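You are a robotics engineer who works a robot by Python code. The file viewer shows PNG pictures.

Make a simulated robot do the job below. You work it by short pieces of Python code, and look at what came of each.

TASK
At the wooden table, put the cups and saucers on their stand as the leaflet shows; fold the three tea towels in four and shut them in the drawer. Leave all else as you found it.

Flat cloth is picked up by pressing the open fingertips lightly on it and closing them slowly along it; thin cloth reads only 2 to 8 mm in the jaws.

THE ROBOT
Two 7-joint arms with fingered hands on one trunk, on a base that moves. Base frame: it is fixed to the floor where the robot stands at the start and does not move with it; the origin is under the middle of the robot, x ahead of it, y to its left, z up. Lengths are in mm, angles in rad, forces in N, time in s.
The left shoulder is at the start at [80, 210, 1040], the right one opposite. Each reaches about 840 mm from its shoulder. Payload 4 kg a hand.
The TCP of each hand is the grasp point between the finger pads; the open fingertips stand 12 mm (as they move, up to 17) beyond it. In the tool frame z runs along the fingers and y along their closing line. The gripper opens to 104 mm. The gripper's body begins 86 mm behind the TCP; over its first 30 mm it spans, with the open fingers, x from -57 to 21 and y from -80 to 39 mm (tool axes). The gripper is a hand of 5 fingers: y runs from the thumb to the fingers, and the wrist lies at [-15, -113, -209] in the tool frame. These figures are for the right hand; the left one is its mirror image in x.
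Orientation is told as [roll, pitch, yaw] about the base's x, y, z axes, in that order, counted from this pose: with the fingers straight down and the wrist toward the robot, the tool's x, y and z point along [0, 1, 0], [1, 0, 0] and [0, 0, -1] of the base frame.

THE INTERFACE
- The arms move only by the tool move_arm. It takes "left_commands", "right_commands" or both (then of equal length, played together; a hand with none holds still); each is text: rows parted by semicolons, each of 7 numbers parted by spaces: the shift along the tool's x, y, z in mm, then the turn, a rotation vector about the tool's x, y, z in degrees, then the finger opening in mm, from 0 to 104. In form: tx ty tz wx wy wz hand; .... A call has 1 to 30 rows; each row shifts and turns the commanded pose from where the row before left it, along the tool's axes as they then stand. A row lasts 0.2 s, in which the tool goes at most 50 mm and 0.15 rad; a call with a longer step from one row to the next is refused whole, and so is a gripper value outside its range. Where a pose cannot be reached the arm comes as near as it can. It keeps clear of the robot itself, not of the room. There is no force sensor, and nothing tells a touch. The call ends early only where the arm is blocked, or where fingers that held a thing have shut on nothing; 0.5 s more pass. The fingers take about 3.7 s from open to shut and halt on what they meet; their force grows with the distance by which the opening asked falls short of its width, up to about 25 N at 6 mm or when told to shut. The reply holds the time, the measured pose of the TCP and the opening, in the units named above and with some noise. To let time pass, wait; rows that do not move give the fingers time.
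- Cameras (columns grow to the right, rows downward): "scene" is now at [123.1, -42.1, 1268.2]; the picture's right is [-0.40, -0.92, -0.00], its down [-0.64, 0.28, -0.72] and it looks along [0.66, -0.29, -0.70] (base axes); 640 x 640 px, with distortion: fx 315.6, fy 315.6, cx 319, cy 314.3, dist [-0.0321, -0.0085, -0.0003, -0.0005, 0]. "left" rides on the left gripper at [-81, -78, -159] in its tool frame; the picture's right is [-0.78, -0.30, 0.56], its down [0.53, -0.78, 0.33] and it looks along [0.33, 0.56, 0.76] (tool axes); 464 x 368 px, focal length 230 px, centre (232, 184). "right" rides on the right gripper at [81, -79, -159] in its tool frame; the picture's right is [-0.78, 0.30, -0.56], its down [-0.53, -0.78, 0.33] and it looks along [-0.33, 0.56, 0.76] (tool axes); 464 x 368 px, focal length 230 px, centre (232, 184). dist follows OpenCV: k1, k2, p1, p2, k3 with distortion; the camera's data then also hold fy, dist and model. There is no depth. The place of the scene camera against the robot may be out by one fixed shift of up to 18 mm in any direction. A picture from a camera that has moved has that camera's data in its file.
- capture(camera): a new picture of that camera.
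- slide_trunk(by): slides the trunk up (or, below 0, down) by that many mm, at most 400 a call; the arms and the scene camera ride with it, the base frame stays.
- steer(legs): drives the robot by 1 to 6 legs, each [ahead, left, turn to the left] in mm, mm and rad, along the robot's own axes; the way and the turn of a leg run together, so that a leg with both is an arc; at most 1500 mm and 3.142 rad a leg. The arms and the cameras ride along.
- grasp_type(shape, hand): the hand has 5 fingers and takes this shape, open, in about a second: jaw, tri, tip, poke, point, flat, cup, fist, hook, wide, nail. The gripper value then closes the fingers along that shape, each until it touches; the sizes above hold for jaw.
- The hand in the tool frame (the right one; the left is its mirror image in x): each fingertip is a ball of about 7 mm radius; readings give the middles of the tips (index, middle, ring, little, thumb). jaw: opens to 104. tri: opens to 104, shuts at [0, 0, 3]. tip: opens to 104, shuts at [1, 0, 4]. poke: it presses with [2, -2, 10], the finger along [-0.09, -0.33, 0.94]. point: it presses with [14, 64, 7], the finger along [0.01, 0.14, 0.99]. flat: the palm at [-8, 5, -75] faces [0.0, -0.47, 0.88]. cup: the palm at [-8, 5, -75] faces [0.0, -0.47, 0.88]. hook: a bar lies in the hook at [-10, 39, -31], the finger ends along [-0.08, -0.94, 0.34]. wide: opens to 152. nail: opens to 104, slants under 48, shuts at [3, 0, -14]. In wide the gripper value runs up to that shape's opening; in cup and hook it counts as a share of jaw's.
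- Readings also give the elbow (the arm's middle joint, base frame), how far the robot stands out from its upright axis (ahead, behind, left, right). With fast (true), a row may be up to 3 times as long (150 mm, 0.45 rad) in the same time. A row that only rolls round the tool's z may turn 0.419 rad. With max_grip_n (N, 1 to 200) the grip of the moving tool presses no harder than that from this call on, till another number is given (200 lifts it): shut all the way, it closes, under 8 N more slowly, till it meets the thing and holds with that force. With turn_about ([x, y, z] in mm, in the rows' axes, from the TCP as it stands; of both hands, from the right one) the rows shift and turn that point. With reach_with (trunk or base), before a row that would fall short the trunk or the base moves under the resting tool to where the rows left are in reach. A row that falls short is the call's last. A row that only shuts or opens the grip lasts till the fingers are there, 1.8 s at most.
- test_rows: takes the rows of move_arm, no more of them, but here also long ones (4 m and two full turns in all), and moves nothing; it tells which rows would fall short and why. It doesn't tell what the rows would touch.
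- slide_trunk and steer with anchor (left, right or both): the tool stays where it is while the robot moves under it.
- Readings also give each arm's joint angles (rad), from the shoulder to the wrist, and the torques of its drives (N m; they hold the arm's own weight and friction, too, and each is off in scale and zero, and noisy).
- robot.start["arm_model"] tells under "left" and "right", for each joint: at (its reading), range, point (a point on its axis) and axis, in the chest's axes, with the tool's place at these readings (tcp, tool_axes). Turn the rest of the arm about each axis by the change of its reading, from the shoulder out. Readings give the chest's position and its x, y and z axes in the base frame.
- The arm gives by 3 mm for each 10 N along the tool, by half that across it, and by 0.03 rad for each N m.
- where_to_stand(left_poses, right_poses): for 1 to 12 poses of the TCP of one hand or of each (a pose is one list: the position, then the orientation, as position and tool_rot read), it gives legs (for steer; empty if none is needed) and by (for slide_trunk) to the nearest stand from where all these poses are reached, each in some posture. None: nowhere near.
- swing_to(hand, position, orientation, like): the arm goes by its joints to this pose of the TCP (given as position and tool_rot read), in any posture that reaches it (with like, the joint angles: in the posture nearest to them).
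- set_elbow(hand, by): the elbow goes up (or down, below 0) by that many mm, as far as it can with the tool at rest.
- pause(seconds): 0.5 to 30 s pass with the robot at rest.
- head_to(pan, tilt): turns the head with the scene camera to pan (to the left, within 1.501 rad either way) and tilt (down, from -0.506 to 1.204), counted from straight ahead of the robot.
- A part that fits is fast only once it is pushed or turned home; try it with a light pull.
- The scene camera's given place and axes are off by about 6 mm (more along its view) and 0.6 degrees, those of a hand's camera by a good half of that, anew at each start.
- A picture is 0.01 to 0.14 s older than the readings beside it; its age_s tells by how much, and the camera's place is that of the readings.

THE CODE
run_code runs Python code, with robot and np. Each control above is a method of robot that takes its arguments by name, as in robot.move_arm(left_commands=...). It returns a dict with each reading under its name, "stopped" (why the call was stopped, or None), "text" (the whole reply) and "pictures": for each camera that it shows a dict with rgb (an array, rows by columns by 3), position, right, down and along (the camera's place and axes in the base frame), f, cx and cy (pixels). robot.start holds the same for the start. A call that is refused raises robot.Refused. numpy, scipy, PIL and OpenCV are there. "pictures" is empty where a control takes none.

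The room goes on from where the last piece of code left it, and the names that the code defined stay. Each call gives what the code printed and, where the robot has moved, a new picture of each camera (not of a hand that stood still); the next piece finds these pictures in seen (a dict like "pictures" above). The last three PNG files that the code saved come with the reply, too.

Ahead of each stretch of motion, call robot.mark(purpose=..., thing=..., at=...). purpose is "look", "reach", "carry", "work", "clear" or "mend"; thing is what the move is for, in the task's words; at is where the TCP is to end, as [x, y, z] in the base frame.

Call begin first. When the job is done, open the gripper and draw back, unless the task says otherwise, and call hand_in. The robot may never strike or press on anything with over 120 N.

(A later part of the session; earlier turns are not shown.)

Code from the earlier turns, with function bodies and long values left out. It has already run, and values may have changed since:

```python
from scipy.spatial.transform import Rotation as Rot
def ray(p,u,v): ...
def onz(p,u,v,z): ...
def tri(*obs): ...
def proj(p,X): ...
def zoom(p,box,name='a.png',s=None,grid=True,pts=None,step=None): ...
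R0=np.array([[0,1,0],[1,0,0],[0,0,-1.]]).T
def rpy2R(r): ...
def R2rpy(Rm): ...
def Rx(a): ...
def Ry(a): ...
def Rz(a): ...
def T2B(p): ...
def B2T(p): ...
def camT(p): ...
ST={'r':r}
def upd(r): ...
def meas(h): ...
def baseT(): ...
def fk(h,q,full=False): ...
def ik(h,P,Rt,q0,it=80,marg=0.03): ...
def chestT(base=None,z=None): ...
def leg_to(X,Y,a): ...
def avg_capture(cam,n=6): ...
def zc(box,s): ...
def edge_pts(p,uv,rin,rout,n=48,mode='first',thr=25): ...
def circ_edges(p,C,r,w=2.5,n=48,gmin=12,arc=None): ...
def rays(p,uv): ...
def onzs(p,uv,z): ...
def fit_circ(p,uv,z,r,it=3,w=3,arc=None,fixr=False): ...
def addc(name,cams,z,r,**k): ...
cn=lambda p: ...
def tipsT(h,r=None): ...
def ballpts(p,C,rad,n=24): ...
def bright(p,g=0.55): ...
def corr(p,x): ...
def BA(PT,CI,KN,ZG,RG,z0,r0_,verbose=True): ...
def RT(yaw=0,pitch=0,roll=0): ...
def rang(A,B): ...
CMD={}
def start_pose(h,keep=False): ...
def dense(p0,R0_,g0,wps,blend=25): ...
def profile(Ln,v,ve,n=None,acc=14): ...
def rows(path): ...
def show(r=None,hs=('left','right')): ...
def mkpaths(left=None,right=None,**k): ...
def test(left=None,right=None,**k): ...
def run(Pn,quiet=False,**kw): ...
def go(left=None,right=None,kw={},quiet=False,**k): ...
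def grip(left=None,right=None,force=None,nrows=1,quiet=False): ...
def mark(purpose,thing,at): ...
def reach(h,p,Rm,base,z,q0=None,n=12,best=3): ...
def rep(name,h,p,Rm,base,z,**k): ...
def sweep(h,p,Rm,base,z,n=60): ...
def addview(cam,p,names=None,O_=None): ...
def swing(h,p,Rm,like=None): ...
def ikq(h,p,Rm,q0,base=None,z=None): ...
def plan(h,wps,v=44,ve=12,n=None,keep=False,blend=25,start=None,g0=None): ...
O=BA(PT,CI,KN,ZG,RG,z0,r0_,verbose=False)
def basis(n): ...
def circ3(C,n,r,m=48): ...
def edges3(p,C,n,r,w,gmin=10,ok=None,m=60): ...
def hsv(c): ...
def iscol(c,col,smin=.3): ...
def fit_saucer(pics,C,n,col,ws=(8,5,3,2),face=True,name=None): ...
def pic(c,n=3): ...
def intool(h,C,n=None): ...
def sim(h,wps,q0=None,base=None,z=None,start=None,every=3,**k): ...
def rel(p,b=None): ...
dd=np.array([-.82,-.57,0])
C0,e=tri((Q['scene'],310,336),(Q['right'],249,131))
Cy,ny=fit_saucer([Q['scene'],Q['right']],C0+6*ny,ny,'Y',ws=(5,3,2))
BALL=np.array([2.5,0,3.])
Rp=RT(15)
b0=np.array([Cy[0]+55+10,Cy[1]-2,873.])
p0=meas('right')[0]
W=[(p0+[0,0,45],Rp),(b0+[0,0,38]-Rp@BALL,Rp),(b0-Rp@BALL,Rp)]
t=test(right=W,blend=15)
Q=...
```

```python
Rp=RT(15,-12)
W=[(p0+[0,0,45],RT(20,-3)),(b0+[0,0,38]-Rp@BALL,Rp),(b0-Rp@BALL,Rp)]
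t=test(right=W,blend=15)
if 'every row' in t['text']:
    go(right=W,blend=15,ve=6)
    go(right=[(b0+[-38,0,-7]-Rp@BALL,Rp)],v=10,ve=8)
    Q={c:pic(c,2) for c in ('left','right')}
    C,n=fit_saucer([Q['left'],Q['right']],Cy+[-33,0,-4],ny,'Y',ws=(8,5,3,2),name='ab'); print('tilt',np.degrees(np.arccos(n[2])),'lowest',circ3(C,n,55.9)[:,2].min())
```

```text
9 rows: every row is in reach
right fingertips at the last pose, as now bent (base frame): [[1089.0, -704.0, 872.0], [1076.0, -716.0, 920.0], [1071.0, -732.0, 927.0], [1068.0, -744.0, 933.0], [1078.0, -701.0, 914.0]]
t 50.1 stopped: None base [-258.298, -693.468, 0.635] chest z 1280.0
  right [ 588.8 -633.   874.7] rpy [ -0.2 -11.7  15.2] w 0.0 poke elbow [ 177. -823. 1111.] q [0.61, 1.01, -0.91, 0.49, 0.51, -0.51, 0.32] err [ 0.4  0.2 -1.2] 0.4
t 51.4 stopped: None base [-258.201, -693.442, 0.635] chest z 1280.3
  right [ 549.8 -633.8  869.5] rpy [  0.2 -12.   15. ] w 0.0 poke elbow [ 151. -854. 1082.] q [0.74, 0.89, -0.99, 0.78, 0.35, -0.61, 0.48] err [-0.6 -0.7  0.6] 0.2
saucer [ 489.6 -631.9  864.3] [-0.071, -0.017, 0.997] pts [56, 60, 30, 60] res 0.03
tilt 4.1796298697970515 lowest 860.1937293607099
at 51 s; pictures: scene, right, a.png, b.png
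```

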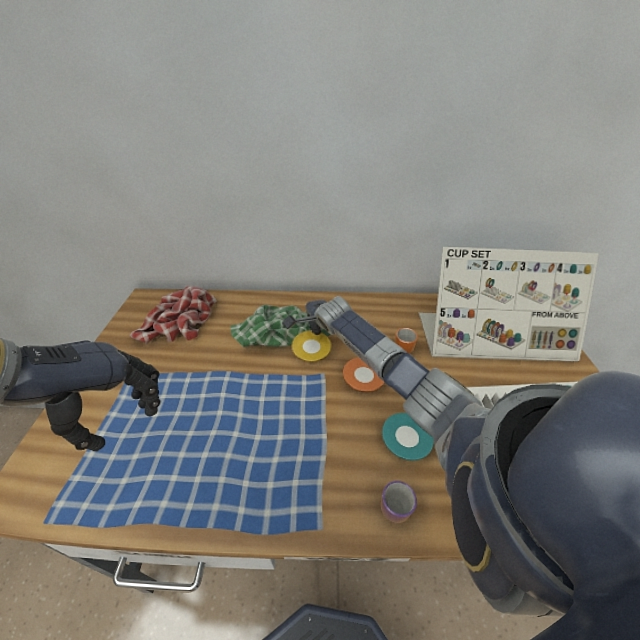

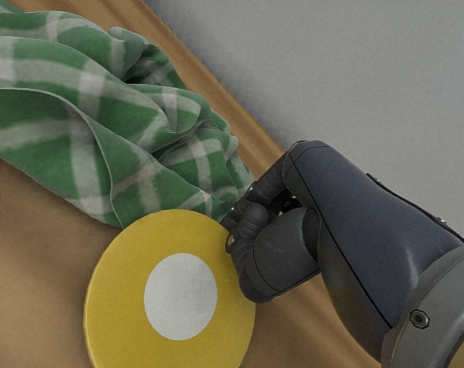

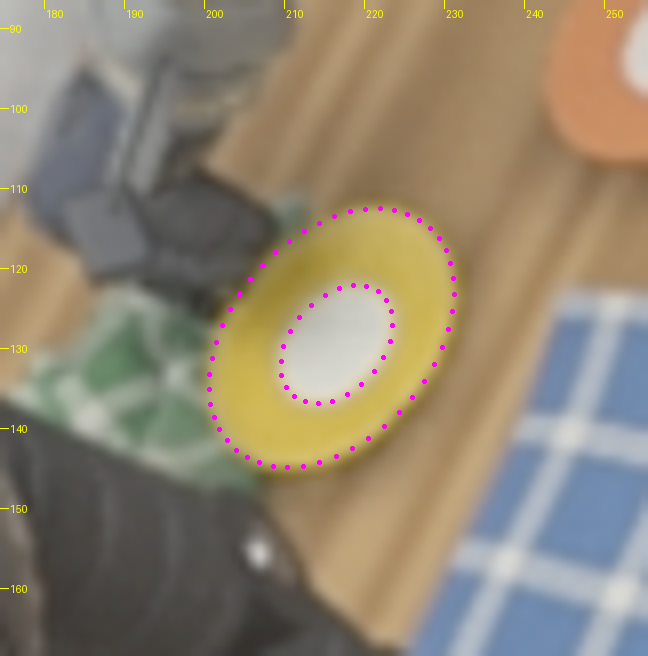

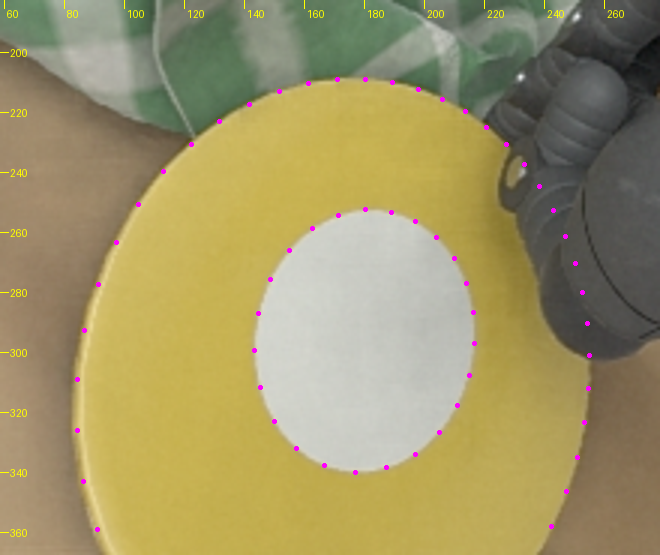

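```python
go(right=[(b0+[-50,0,-11]-Rp@BALL,Rp),(b0+[-72,0,-12]-Rp@BALL,Rp)],v=10,ve=8,blend=5)
mark('reach','yellow saucer: finger to its flank',(471,-675,900))
p0=meas('right')[0]; Rq=RT(35,-10,15)
go(right=[(p0+[5,0,30],Rp),((468,-678,915),Rq)],blend=15)
Q={c:pic(c,2) for c in ('left','right')}
Cy,ny=fit_saucer([Q['left'],Q['right']],(456,-634,862.3),(0,0,1),'Y',ws=(8,5,3,2))
B2=(-200,-800,0)
for z in (1280,1220):
    print(z,ikq('right',(468,-678,915),Rq,ST['r']['right_joint angles'],B2,z),ikq('right',(468,-678,864),Rq,ST['r']['right_joint angles'],B2,z))
    print(z,ikq('left',(442,-596,875),RT(-70,-35),ST['r']['left_joint angles'],B2,z))
```

```text
t 52.7 stopped: None base [-258.201, -693.442, 0.635] chest z 1280.3
  right [ 516.9 -632.9  864.5] rpy [ -0.4 -12.4  15.1] w 0.0 poke elbow [ 126. -866. 1059.] q [0.81, 0.78, -1.0, 0.96, 0.22, -0.68, 0.55] err [0.4 0.2 0.6] 0.5
t 54.5 stopped: None base [-258.201, -693.442, 0.635] chest z 1279.9
  right [ 467.8 -678.1  914.5] rpy [ 15.2 -10.   34.7] w 0.0 poke elbow [ 107. -931. 1067.] q [1.14, 0.82, -1.0, 1.09, 1.19, -0.89, -0.38] err [-0.2 -0.1 -0.5] 0.3
saucer [ 453.2 -629.6  864.6] [-0.072, -0.012, 0.997] pts [60, 60, 56, 60] res 0.02
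1280 (array([-0.2,  1.1, -1. ,  0.5,  1.3, -0.6, -0.3]), np.float64(0.17117660212974928), np.float64(0.00021829364270113522), array([ 140.8, -983.6, 1136.1])) (array([-0.3,  1.1, -0.9,  0.2,  1.6, -0.5, -0.6]), np.float64(0.07060724651967691), np.float64(0.00011718860181769642), array([ 133.7, -948.7, 1133.7]))
1280 (array([ 0.4,  1. , -0.8,  0.1,  2.1, -1.4, -2. ]), np.float64(13.232029972449388), np.float64(0.03134615735990071), array([ 106. , -477.4, 1117.5]))
1220 (array([-0.1,  1.2, -1. ,  0.6,  1.2, -0.7, -0.1]), np.float64(0.031125263017117853), np.float64(6.66105773587151e-05), array([  149.7, -1001.8,  1091.7])) (array([-0.1,  1.1, -1. ,  0.5,  1.3, -0.6, -0.2]), np.float64(0.12383178005640048), np.float64(0.0001791286520146844), array([ 142.1, -987.3, 1078. ]))
1220 (array([ 0.5,  1.1, -0.8,  0.2,  2. , -1.4, -1.9]), np.float64(0.08528930256688132), np.float64(0.000196383175373224), array([ 103.2, -461. , 1065.9]))
at 55 s; pictures: scene, right
```

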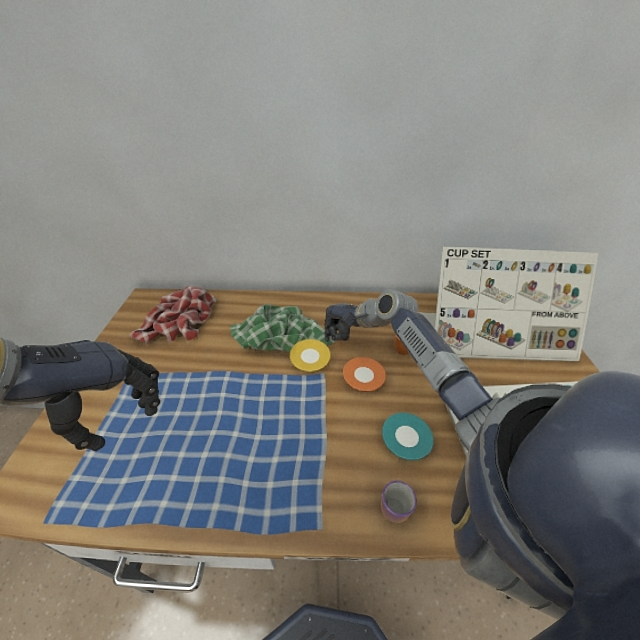

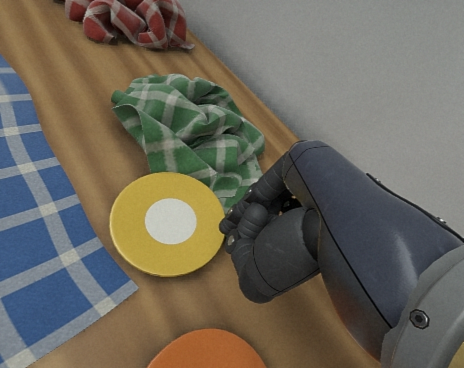

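```python
hb=np.degrees(baseT()[2])
mark('reach','yellow saucer',(440,-590,876))
r=upd(robot.grasp_type(shape='tri',hand='left')); print(r['left_gripper_width'],r['left_fingertips'])
W=[(rel((540,290,1110)),RT(hb-72,-25),30)]
sim('left',W); t=test(left=W)
go(left=W); print(ST['r']['left_fingertips'])
r=upd(robot.slide_trunk(by=-80,anchor='right')); print(r['stopped'])
r=upd(robot.steer(legs=[leg_to(-190,-760,0)],anchor='right')); CMD.clear()
r2=upd(robot.head_to(pan=0.0,tilt=0.72)); show(r)
```

```text
97.8 [[-7.4, 55.0, 3.5], [9.2, 57.8, 3.5], [25.5, -6.9, -53.1], [34.9, -8.8, -55.5], [0.0, -58.2, 1.8]]
   2 [  45. -350. 1155.] q [0.77, 1.25, -0.99, 1.75, 1.63, -1.49, -0.4] el [-291. -196. 1174.] m 0.52 
   5 [  22. -234. 1130.] q [0.95, 1.11, -0.91, 1.48, 1.75, -1.54, -0.86] el [-340. -213. 1135.] m 0.47 
   8 [   7. -150. 1112.] q [0.96, 1.12, -0.84, 1.13, 1.84, -1.62, -1.17] el [-342. -213. 1136.] m 0.39 
   9 [   5. -140. 1110.] q [0.95, 1.12, -0.83, 1.08, 1.85, -1.63, -1.21] el [-340. -212. 1138.] m 0.38 
10 rows: every row is in reach
left fingertips at the last pose, as now bent (base frame): [[679.0, -124.0, 1130.0], [694.0, -114.0, 1131.0], [654.0, -40.0, 1156.0], [661.0, -29.0, 1159.0], [620.0, -37.0, 1083.0]]
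t 58.1 stopped: None base [-258.201, -693.442, 0.635] chest z 1280.0
  left [   3.9 -140.  1110. ] rpy [ -0.3 -24.9 -35.8] w 28.0 tri elbow [-340. -214. 1137.] q [0.94, 1.12, -0.81, 1.08, 1.84, -1.65, -1.21] err [-0.6 -0.3  0. ] 0.4
[[-8.9, 22.1, 3.6], [8.6, 21.7, 3.0], [25.1, -6.6, -55.0], [36.8, -7.9, -61.6], [1.0, -21.9, 2.3]]
None
t 65.5 stopped: None base [-194.701, -757.273, 0.009] chest z 1199.8
  left [ 346.6 -462.  1029.7] rpy [  0.  -25.2 -71.7] w 28.0 tri elbow [  23. -321. 1058.] q [0.95, 1.12, -0.82, 1.08, 1.85, -1.64, -1.22] err  
  right [ 466.2 -668.2  914.5] rpy [15.1 -9.7 35.4] w 0.0 poke elbow [  156. -1004.  1065.] q [0.09, 1.13, -1.07, 0.85, 1.18, -0.8, -0.0] err
at 67 s; pictures: scene, right, left
```

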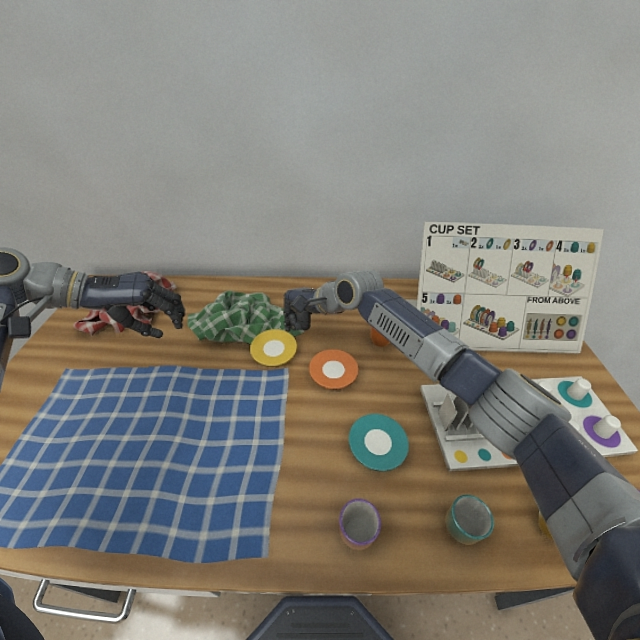

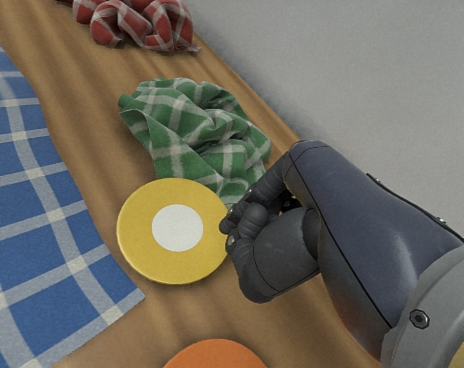

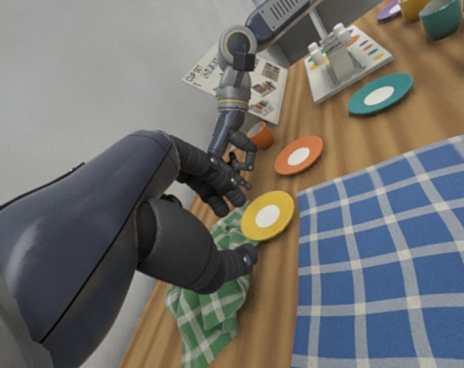

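```python
Q={c:pic(c,2) for c in ('scene','left','right')}
Cy,ny=fit_saucer(list(Q.values()),Cy,ny,'Y',ws=(5,3,2))
BALL=np.array([2.5,0,3.])
def udir(yaw): return np.array([np.cos(np.radians(yaw)),np.sin(np.radians(yaw)),0])
u=udir(-74); pt=np.array([Cy[0],Cy[1],0])+42*u
Rl=RT(-76,-35); pl=np.array([Cy[0],Cy[1],925])-105*udir(-76)
mark('work','tip the yellow saucer',pt+[0,0,865])
WR=[(pt+[0,0,885]-Rq@BALL,Rq),(pt+[0,0,876]-Rq@BALL,Rq)]; WL=[(pl,Rl,30)]
t=test(left=WL,right=WR)
if 'every row' in t['text']:
    go(left=WL,right=WR)
    go(right=[(pt+[0,0,862.5]-Rq@BALL,Rq)],v=6,ve=4); print(ST['r']['right_fingertips'][0],tipsT('right')[0])
    Q={c:pic(c,2) for c in ('scene','left','right')}
    C,n=fit_saucer(list(Q.values()),Cy+[0,0,6],ny+.3*u,'Y',ws=(8,5,3,2),name='abc'); print('tilt',np.degrees(np.arccos(n[2])),'dir',np.degrees(np.arctan2(n[1],n[0])),'z',circ3(C,n,55.9)[:,2].min(),circ3(C,n,55.9)[:,2].max())
```

```text
saucer [ 452.8 -629.9  864.6] [-0.071, -0.004, 0.997] pts [59, 60, 59, 60, 52, 60] res 0.25
6 rows: every row is in reach
left fingertips at the last pose, as now bent (base frame): [[952.0, -584.0, 935.0], [970.0, -585.0, 935.0], [987.0, -527.0, 967.0], [999.0, -523.0, 972.0], [961.0, -548.0, 910.0]]
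right fingertips at the last pose, as now bent (base frame): [[959.0, -711.0, 876.0], [956.0, -738.0, 920.0], [959.0, -756.0, 923.0], [961.0, -769.0, 925.0], [952.0, -723.0, 918.0]]
t 69.4 stopped: None base [-194.701, -757.273, 0.009] chest z 1199.8
  left [ 427.8 -528.9  925.6] rpy [ -0.1 -34.8 -75.9] w 28.0 tri elbow [  96. -393. 1054.] q [0.56, 1.11, -0.74, 0.44, 1.9, -1.57, -1.69] err [ 0.4 -0.9  0.6] 0.3
  right [ 465.7 -675.2  878.4] rpy [ 14.8 -10.1  35. ] w 0.0 poke elbow [  146. -1003.  1047.] q [0.09, 1.07, -1.06, 0.83, 1.17, -0.74, -0.05] err [-0.3 -2.1  0.2] 0.2
t 70.5 stopped: None base [-194.701, -757.273, 0.009] chest z 1199.8
  right [ 466.6 -673.5  865.4] rpy [15.2 -9.8 34.9] w 0.0 poke elbow [ 145. -997. 1043.] q [0.07, 1.06, -1.05, 0.78, 1.18, -0.72, -0.09] err [ 0.6 -0.4  0.7] 0.3
[1.9, -1.0, 3.1] [ 464.6 -671.7  862.8]
saucer [ 456.  -635.2  872.1] [0.077, -0.315, 0.946] pts [54, 60, 55, 0, 49, 60] res 0.28
tilt 18.915614913754776 dir -76.23856432145645 z 854.0095816984325 890.2314957391012
at 70 s; pictures: scene, right, left, a.png, b.png, c.png
```

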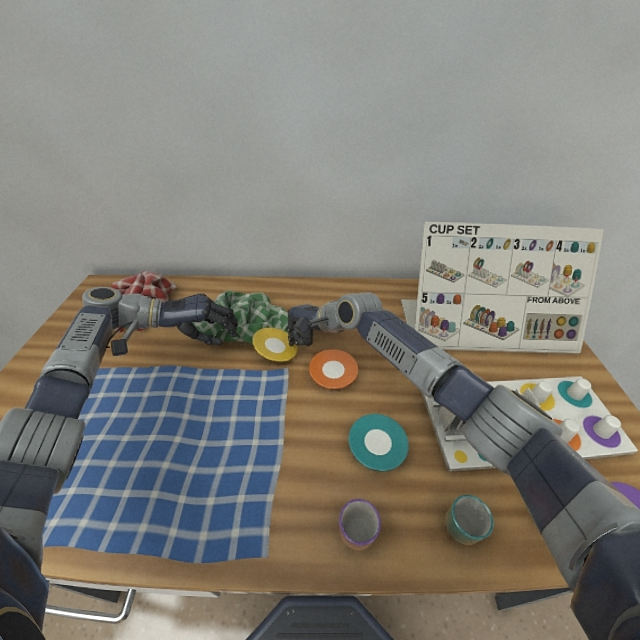

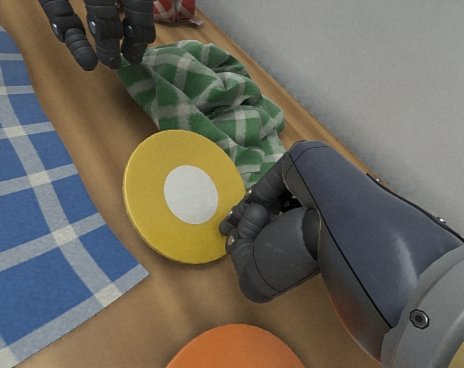

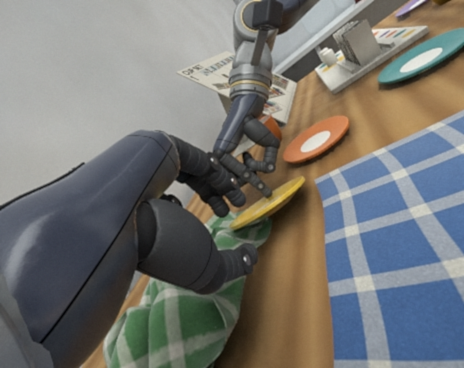

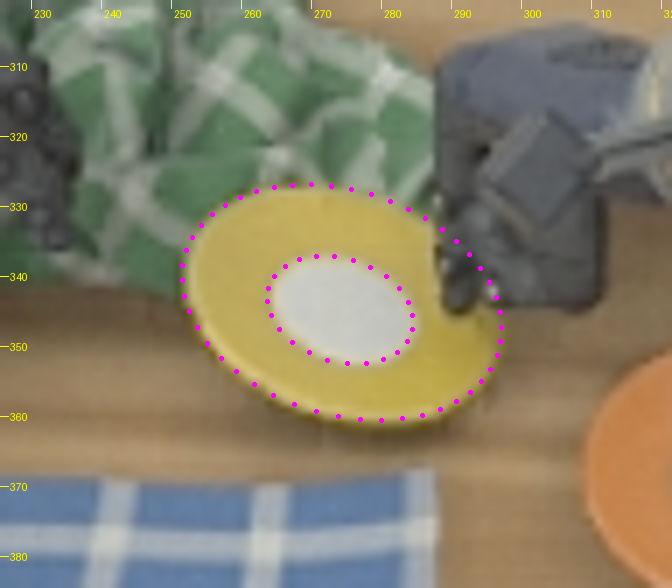

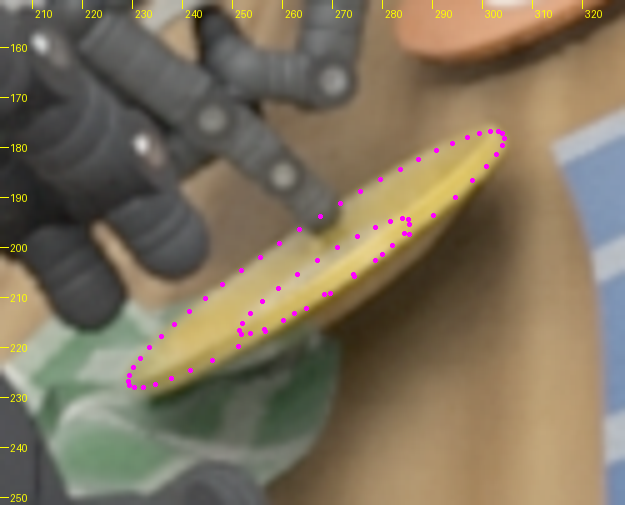

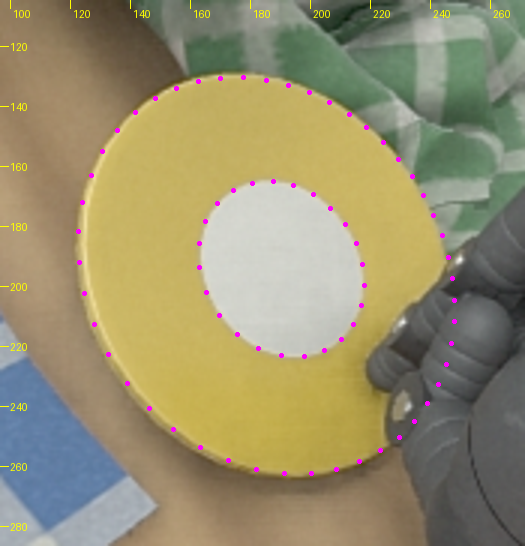

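```python
def flank(C,n,r):
    e=np.array([0,0,1.])-n[2]*n; e/=np.linalg.norm(e)
    return C+r*e+(-1.75-6*(55.9-r)/30.2)*n
def pinch_path(C,n,th=40,r=37,w=30,yaw=None):
    yaw=np.degrees(np.arctan2(n[1],n[0])) if yaw is None else yaw; Rm=RT(yaw,-th)
    return [(flank(C,n,78)-3*Rm[:,2],Rm,w),(flank(C,n,r)-3*Rm[:,2],Rm,w)],yaw
print(onz(Q['left'],269,232,858),onz(Q['left'],256,254,858))
W,yaw=pinch_path(C,n); print([w[0] for w in W],yaw)
mark('reach','yellow saucer',W[-1][0])
t=test(left=W,v=22,ve=7,blend=12)
if 'every row' in t['text']:
    go(left=W,v=22,ve=7,blend=12)
    Q={c:pic(c,2) for c in ('scene','left','right')}
    C2,n2=fit_saucer(list(Q.values()),C,n,'Y',ws=(4,3,2),name='abc'); print(intool('left',flank(C2,n2,37)))
```

```text
[ 453.7 -594.   858. ] [ 466.3 -566.5  858. ]
[array([ 438.2, -562.5,  902.2]), array([ 446.8, -597.6,  881.2])] -76.23856432145645
6 rows: every row is in reach
left fingertips at the last pose, as now bent (base frame): [[952.0, -655.0, 892.0], [970.0, -655.0, 893.0], [987.0, -595.0, 919.0], [1000.0, -590.0, 924.0], [962.0, -620.0, 865.0]]
t 72.2 stopped: None base [-194.701, -757.273, 0.009] chest z 1199.8
  left [ 447.4 -598.1  881.4] rpy [  0.4 -40.1 -76.8] w 28.0 tri elbow [ 125. -444. 1054.] q [0.34, 1.12, -0.64, 0.15, 1.96, -1.52, -1.91] err [ 0.6 -0.6  0.2] 0.4
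saucer [ 455.7 -635.4  871.9] [0.075, -0.306, 0.949] pts [35, 50, 35, 36, 54] res 0.26
(array([-0.8, -1. ,  3.2]), None)
at 72 s; pictures: scene, left, a.png, b.png, c.png
```

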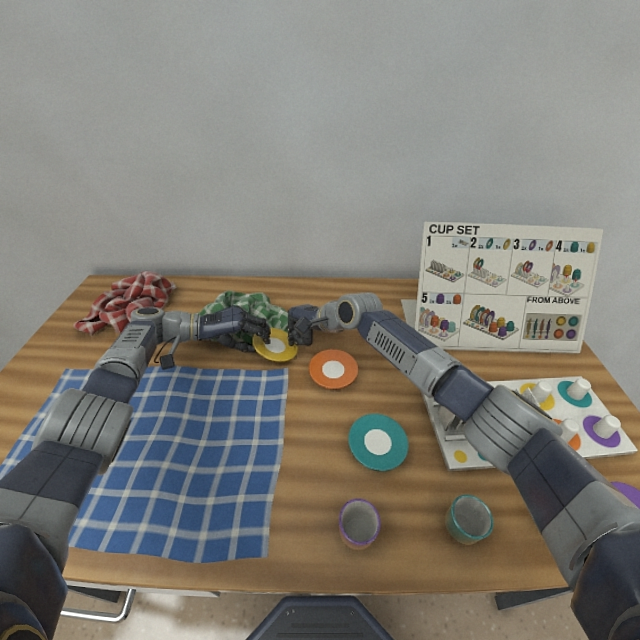

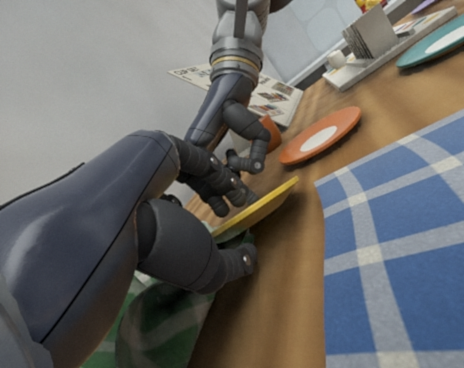

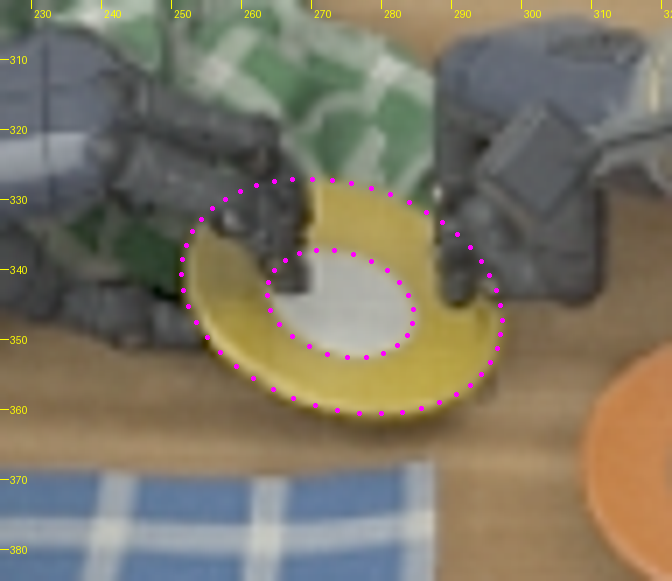

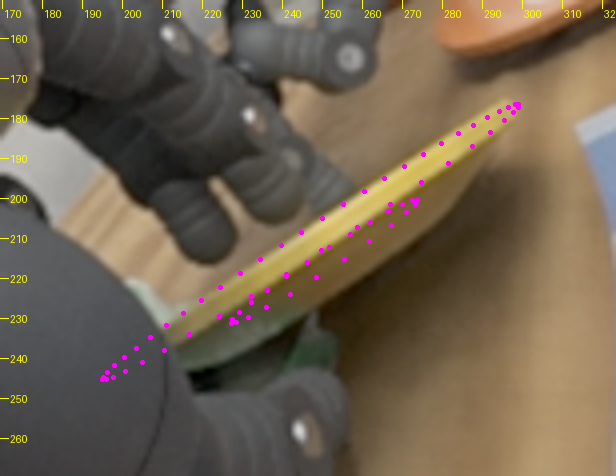

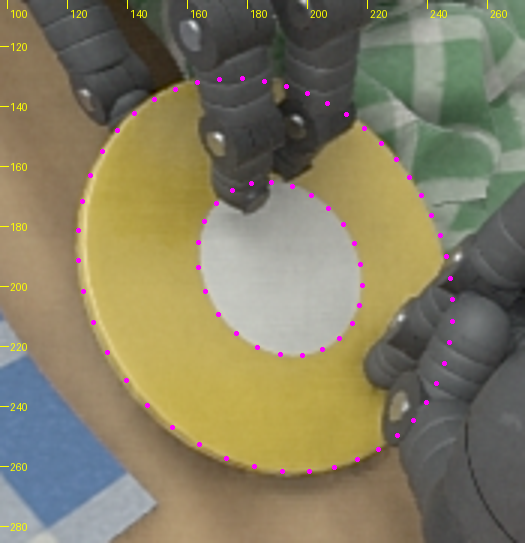

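```python
mark('reach','yellow saucer',W[-1][0])
r=grip(left=0,force=8,nrows=2)
C2,n2=fit_saucer([pic('scene',2),pic('right',2)],C,n,'Y',ws=(4,3,2)); print(intool('left',C2,n2))
u=udir(yaw); low=C-55.9*(np.array([0,0,1.])-n[2]*n)/np.sqrt(1-n[2]**2)-2*n
def arc(p,low,u,deg):
    ax=np.cross([0,0,1.],u); return low+Rot.from_rotvec(np.radians(deg)*ax).apply(p-low)
p0=meas('left')[0]; pr=meas('right')[0]
print([arc(p0,low,u,a) for a in (10,20)])
mark('carry','yellow saucer',arc(p0,low,u,20)+[0,0,25])
go(right=[(pr+[0,0,25]+8*u,Rq),(pr+[-25,-60,70],Rq)],blend=10)
go(left=[(arc(p0,low,u,10),RT(yaw,-40),0),(arc(p0,low,u,20),RT(yaw,-40),0),(arc(p0,low,u,24)+[0,0,15],RT(yaw,-34),0)],v=10,ve=10,blend=6,kw=dict(max_grip_n=18))
print(ST['r']['left_fingertips'])
```

```text
t 74.3 stopped: None base [-194.701, -757.273, 0.009] chest z 1199.8
  left [ 447.3 -597.7  882. ] rpy [  0.3 -40.2 -76.7] w 1.2 tri elbow [ 125. -444. 1054.] q [0.34, 1.12, -0.64, 0.15, 1.96, -1.52, -1.91] err [ 0.5 -0.2  0.8] 0.4
   tips [[-9.4, 8.0, 5.7], [8.9, 8.2, 3.9], [24.7, -7.8, -62.7], [35.5, -7.0, -68.4], [-0.7, -10.3, 3.0]]
saucer [ 455.6 -635.1  871.6] [0.085, -0.325, 0.942] pts [40, 56, 37, 57] res 0.25
(array([-0.7, 22.5, 32.6]), array([ 0. ,  0.9, -0.5]))
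[array([ 448.9, -604.1,  897.3]), array([ 451. , -613. ,  911.2])]
t 75.9 stopped: None base [-194.701, -757.273, 0.009] chest z 1200.3
  right [ 440.7 -733.9  934.1] rpy [ 15.3 -10.2  34.9] w 0.0 poke elbow [  130. -1063.  1046.] q [0.33, 1.06, -1.08, 1.14, 1.14, -0.91, 0.03] err [-0.1 -0.3 -2.2] 0.4
t 77.8 stopped: None base [-194.701, -757.273, 0.009] chest z 1199.6
  left [ 451.1 -618.   931.6] rpy [ -0.3 -33.8 -75.9] w 1.0 tri elbow [ 112. -420. 1049.] q [0.44, 1.09, -0.78, 0.54, 1.92, -1.39, -1.58] err [-1.  -0.8  0.3] 0.4
[[-10.4, 6.2, 3.4], [8.9, 8.2, 3.9], [25.1, -3.9, -65.4], [37.3, -4.7, -70.7], [0.6, -9.0, 3.2]]
at 78 s; pictures: scene, right, left
```

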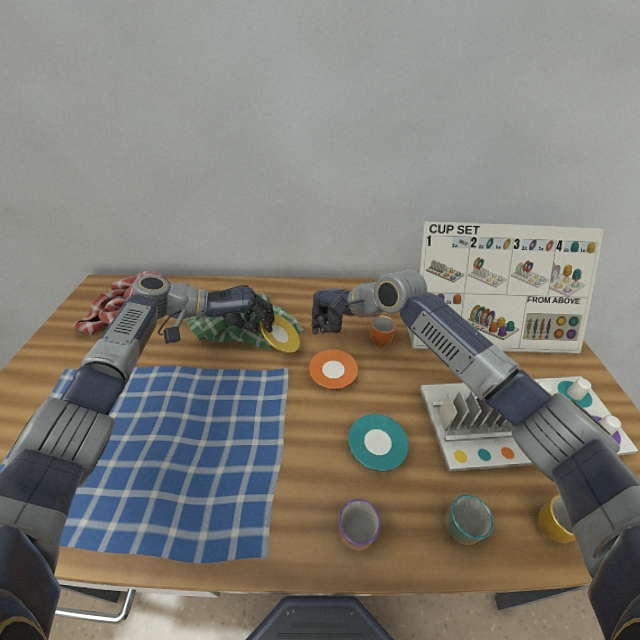

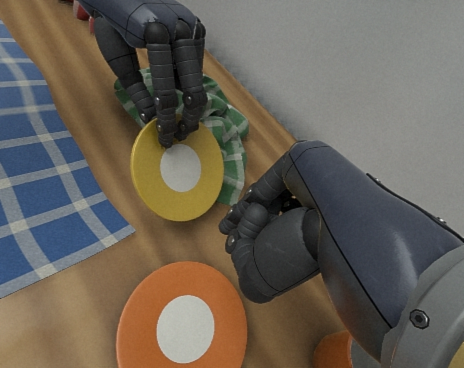

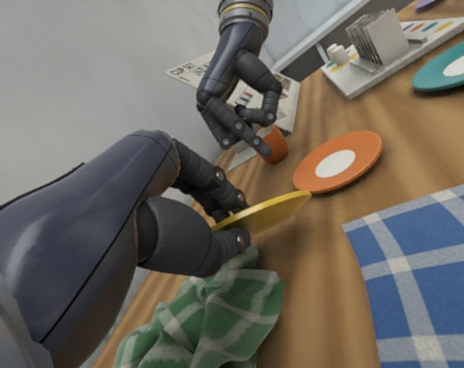

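```python
p,Rm=meas('left')
def held_guess(h,a=11):
    p,Rm=meas(h); nt=np.array([0,np.cos(np.radians(a)),-np.sin(np.radians(a))]); e=np.array([0,-np.sin(np.radians(a)),-np.cos(np.radians(a))])
    return p+Rm@(np.array([0,0,3.])-36*e+5.5*nt),Rm@nt
C,n=fit_saucer([pic('scene',2),pic('right',2),pic('left',2)],*held_guess('left',18),'Y',ws=(8,5,3,2),name='abc')
ct,nt=intool('left',C,n); print(ct,np.round(nt,3).tolist())
# stand frame from the dots
dY,dP=O['cdotY'],O['cdotP']; ax=np.r_[dY-dP,0]; ax/=np.linalg.norm(ax); sx=np.array([ax[1],-ax[0],0]); print(ax,sx,np.degrees(np.arctan2(sx[1],sx[0])))
for k in ('pd8backtop','pd8fronttop','pd7backtop','pd6backtop','pd5backtop','pd4backtop','prailR'): print(k,(O[k][:2]-dP)@sx[:2],(O[k][:2]-dP)@ax[:2],O[k][2])
```

```text
saucer [ 456.2 -651.3  910.6] [0.072, -0.632, 0.772] pts [41, 53, 50, 57, 13] res 0.24
[-3.  16.2 36.1] [-0.086, 0.953, -0.29]
[-0.1  1.   0. ] [1.  0.1 0. ] 4.1147957419165895
pd8backtop 88.20699877474922 -12.011727548221174 937.797963885967
pd8fronttop 47.34292596859437 -11.14126963880028 937.3470646253995
pd7backtop 90.90988322126836 10.941030644414731 935.9720123484101
pd6backtop 88.91947212530849 33.13004905602645 937.3672647332975
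pd5backtop 90.17668490961711 55.82643178089325 936.9466138592792
pd4backtop 89.51764296652911 78.08858472228115 936.4860542091599
prailR 32.803567588167944 -20.129448918860863 875.9891344106178
at 78 s; pictures: a.png, b.png, c.png
```

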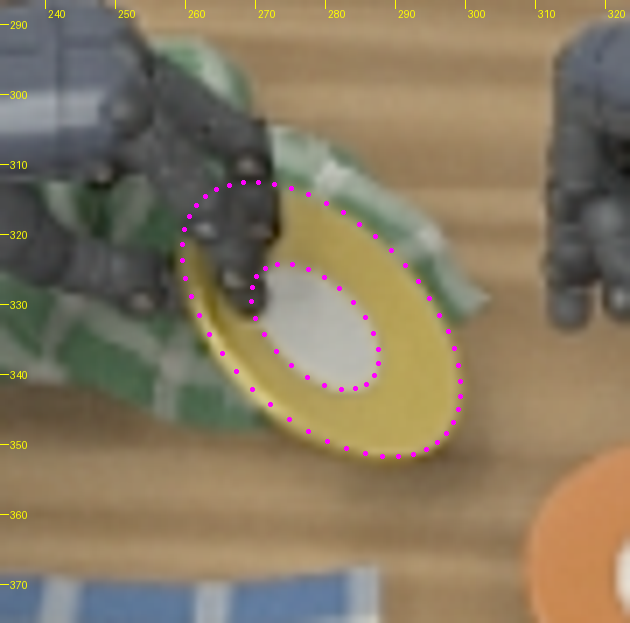

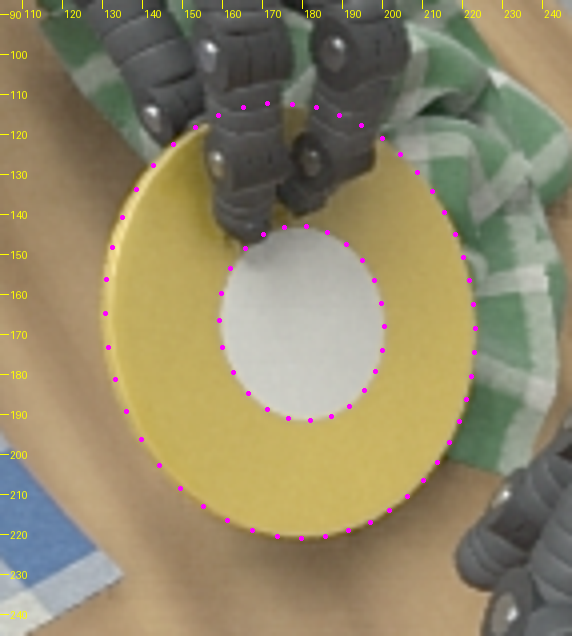

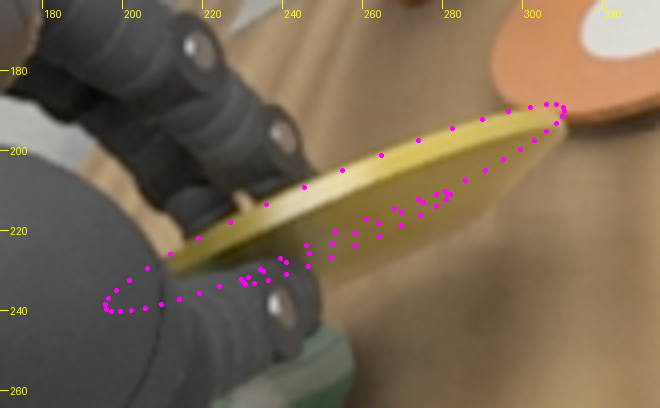

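```python
SLOT={k:np.r_[O['cdot'+k],0]+68.5*sx for k in 'YTOP'}
def saucer_tool(ct,nt,centre,lean=10):
    up=-ct+(ct@nt)*nt; up/=np.linalg.norm(up)
    A=np.stack([nt,up,np.cross(nt,up)],1); N=-ax; U=np.cos(np.radians(lean))*np.array([0,0,1.])-np.sin(np.radians(lean))*sx
    Rm=np.stack([N,U,np.cross(N,U)],1)@A.T
    return np.array(centre)-Rm@ct,Rm
ph,Rh=saucer_tool(ct,nt,SLOT['Y']-3*ax+[0,0,1008]); print(ph,np.degrees(Rot.from_matrix(Rh@R0.T).as_euler('xyz')))
WL=[((420,-660,1000),RT(-80,-12),0),(ph+[15,70,8],Rh,0),(ph,Rh,0)]
WR=[((330,-900,1040),RT(35,-5,10)),((110,-1140,1045),RT(25,0,5)),((70,-1160,1030),RT(20,0,5))]
sim('left',WL,v=36); sim('right',WR,v=36)
mark('carry','yellow saucer',ph)
t=test(left=WL,right=WR,v=36)
```

```text
[ 252.  -993.5 1046.8] [ 14.2  15.3 -77. ]
   2 [ 433. -642.  971.] q [0.45, 1.18, -0.91, 0.77, 1.79, -1.36, -1.29] el [ 119. -409. 1074.] m 0.65 
   5 [ 396. -701. 1008.] q [0.41, 1.29, -1.04, 1.06, 1.63, -1.33, -0.9] el [ 135. -413. 1106.] m 0.67 
   8 [ 346. -787. 1026.] q [0.27, 1.39, -1.17, 1.28, 1.46, -1.29, -0.51] el [ 159. -447. 1137.] m 0.72 
   11 [ 296. -874. 1045.] q [-0.02, 1.54, -1.27, 1.26, 1.34, -1.36, -0.2] el [ 181. -528. 1184.] m 0.63 
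   14 [ 259. -963. 1050.] q [-0.35, 1.62, -1.34, 1.03, 1.29, -1.41, -0.1] el [ 171. -627. 1211.] m 0.54 
   16 [ 252. -994. 1047.] q [-0.46, 1.62, -1.35, 0.91, 1.27, -1.39, -0.1] el [ 160. -657. 1212.] m 0.54 
   2 [ 403. -790.  970.] q [0.5, 1.07, -1.08, 1.35, 1.15, -1.07, 0.07] el [  106. -1104.  1050.] m 0.93 
   5 [ 352. -868. 1019.] q [0.74, 1.12, -1.05, 1.6, 1.23, -1.3, 0.08] el [   71. -1156.  1061.] m 0.71 
   8 [ 288. -945. 1041.] q [1.01, 1.11, -1.0, 1.82, 1.32, -1.47, 0.06] el [   12. -1196.  1057.] m 0.54 
   11 [  217. -1023.  1043.] q [1.33, 1.04, -0.95, 1.98, 1.43, -1.62, -0.04] el [  -68. -1214.  1040.] m 0.38 
   14 [  145. -1101.  1044.] q [1.64, 1.0, -0.87, 2.02, 1.55, -1.78, -0.23] el [ -144. -1209.  1027.] m 0.22 
   17 [   80. -1155.  1034.] q [1.84, 0.88, -0.75, 2.02, 1.55, -1.97, -0.39] el [ -184. -1176.   998.] m 0.03 
   18 [   70. -1160.  1030.] q [1.84, 0.86, -0.73, 2.03, 1.53, -1.98, -0.41] el [ -183. -1172.   993.] m 0.03 ERR 9
19 rows: every row is in reach
left fingertips at the last pose, as now bent (base frame): [[662.0, -971.0, 1038.0], [681.0, -974.0, 1042.0], [679.0, -981.0, 1114.0], [689.0, -983.0, 1122.0], [672.0, -957.0, 1046.0]]
right fingertips at the last pose, as now bent (base frame): [[453.0, -1079.0, 1028.0], [451.0, -1095.0, 1076.0], [449.0, -1112.0, 1083.0], [448.0, -1125.0, 1088.0], [450.0, -1080.0, 1072.0]]
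at 78 s; pictures: scene
```

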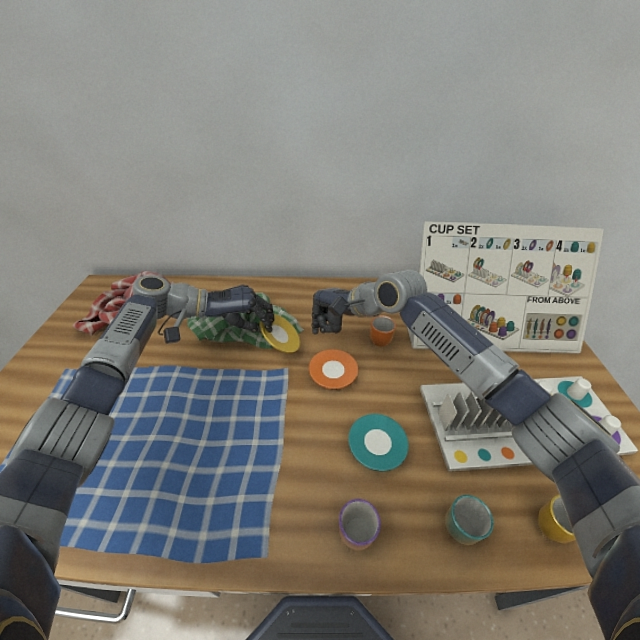

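```python
WR=[((350,-900,1040),RT(35,-5,10)),((215,-1190,1060),RT(42,-5,10))]
sim('right',WR,v=36,every=6)
t=test(left=WL,right=WR,v=36)
if 'every row' in t['text']:
    go(left=WL,right=WR,v=36)
    p,Rm=meas('left')
    C,n=fit_saucer([pic('scene',2),pic('right',2),pic('left',2)],p+Rm@ct,Rm@nt,'Y',ws=(8,5,3,2),name='abc')
    ct,nt=intool('left',C,n); print(ct,np.round(nt,3).tolist(),'slot off',(C-SLOT['Y'])@sx,(C-SLOT['Y'])@ax,'n',n@sx,n[2])
```

```text
5 [ 363. -876. 1025.] q [0.73, 1.15, -1.03, 1.55, 1.25, -1.3, 0.05] el [   76. -1156.  1068.] m 0.71 
   11 [  273. -1066.  1051.] q [1.21, 1.13, -0.88, 1.59, 1.56, -1.63, -0.39] el [  -33. -1218.  1061.] m 0.38 
   16 [  215. -1190.  1060.] q [1.4, 1.19, -0.8, 1.35, 1.69, -1.84, -0.74] el [  -79. -1236.  1077.] m 0.16 
17 rows: every row is in reach
left fingertips at the last pose, as now bent (base frame): [[662.0, -970.0, 1039.0], [681.0, -974.0, 1043.0], [679.0, -981.0, 1114.0], [689.0, -983.0, 1122.0], [672.0, -957.0, 1046.0]]
right fingertips at the last pose, as now bent (base frame): [[585.0, -1144.0, 1058.0], [587.0, -1166.0, 1105.0], [592.0, -1183.0, 1110.0], [595.0, -1195.0, 1114.0], [581.0, -1151.0, 1102.0]]
t 82.3 stopped: None base [-194.701, -757.273, 0.009] chest z 1199.8
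  left [ 251.7 -993.4 1046.2] rpy [ 14.2  14.9 -77.1] w 1.2 tri elbow [ 165. -654. 1207.] q [-0.44, 1.61, -1.32, 0.96, 1.24, -1.4, -0.08] err [-0.3  0.1 -0.6] 0.4
  right [  216.6 -1189.9  1060.5] rpy [ 9.9 -4.8 42. ] w 0.0 poke elbow [  -88. -1244.  1086.] q [1.45, 1.23, -0.87, 1.38, 1.75, -1.8, -0.73] err [1.6 0.1 0.5] 0.2
saucer [  259.9 -1000.2  1007.4] [0.077, -0.995, 0.056] pts [27, 30, 41, 12] res 0.21
[-2.3 18.2 35.8] [-0.068, 0.94, -0.335] slot off 0.614889632704618 -5.051980217700321 n 0.004888780765284885 0.05596148957542139
at 82 s; pictures: scene, right, left, a.png, b.png, c.png
```

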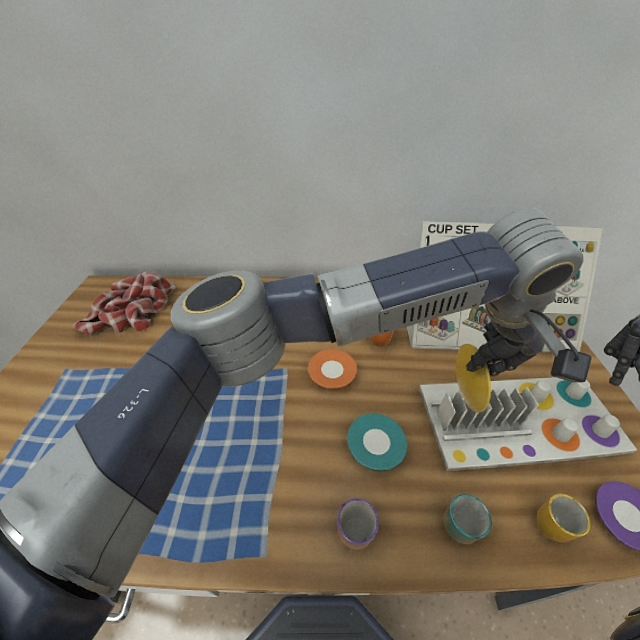

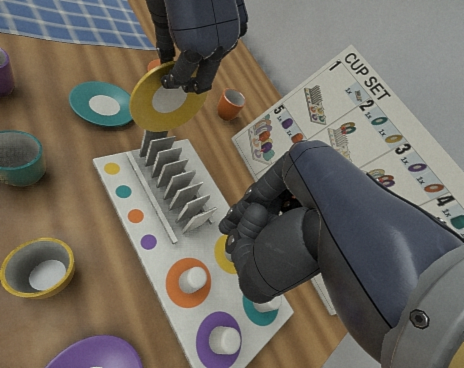

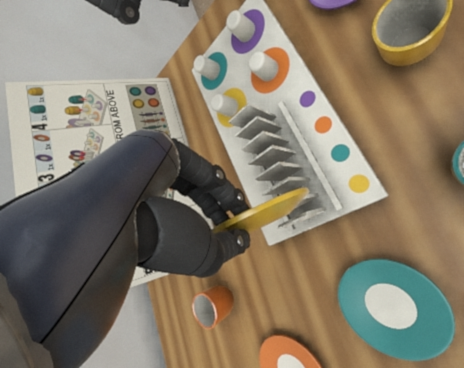

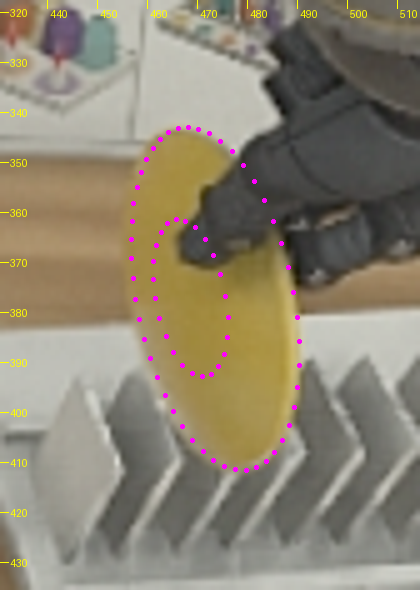

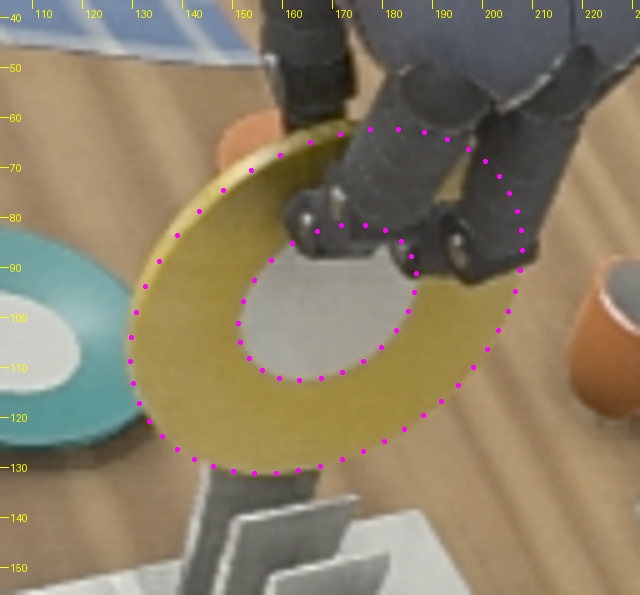

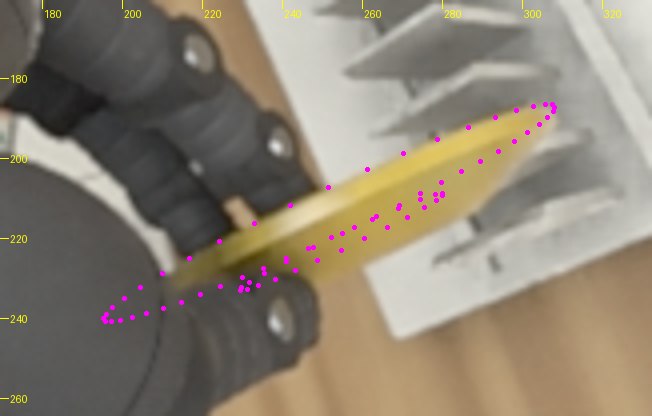

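```python
def rack_pts():
    o=np.r_[dP,0]; pts=[]
    for i in range(8):
        for s in (48,89): pts.append(o+s*sx+(-11.3+22.45*i)*ax+[0,0,937])
        pts.append(o+48*sx+(-11.3+22.45*i)*ax+[0,0,867])
    for k in 'YTOP': pts+=list(circ3(np.r_[O['cdot'+k],867],(0,0,1),10.9,12))
    return np.array(pts)
Q={c:pic(c,2) for c in ('scene','left','right')}
zoom(bright(Q['left'],.8),(230,80,400,250),'a.png',s=6,pts=proj(Q['left'],rack_pts()))
zoom(bright(Q['right'],.8),(80,100,240,260),'b.png',s=6,pts=proj(Q['right'],rack_pts()))
for c in ('left','right'):
    print(c,[ (fit_circ(Q[c],proj(Q[c],np.r_[O['cdot'+k],867])[0],867,10.9)[0][:2]-O['cdot'+k]).round(1).tolist() for k in 'YTOP'])
```

```text
left [[0.4, -0.0], [0.4, 0.1], [0.4, 0.2], [0.4, 0.2]]
right [[-0.3, -0.4], [-0.2, -0.2], [-0.3, -0.0], [-0.4, -0.1]]
at 82 s; pictures: a.png, b.png
```

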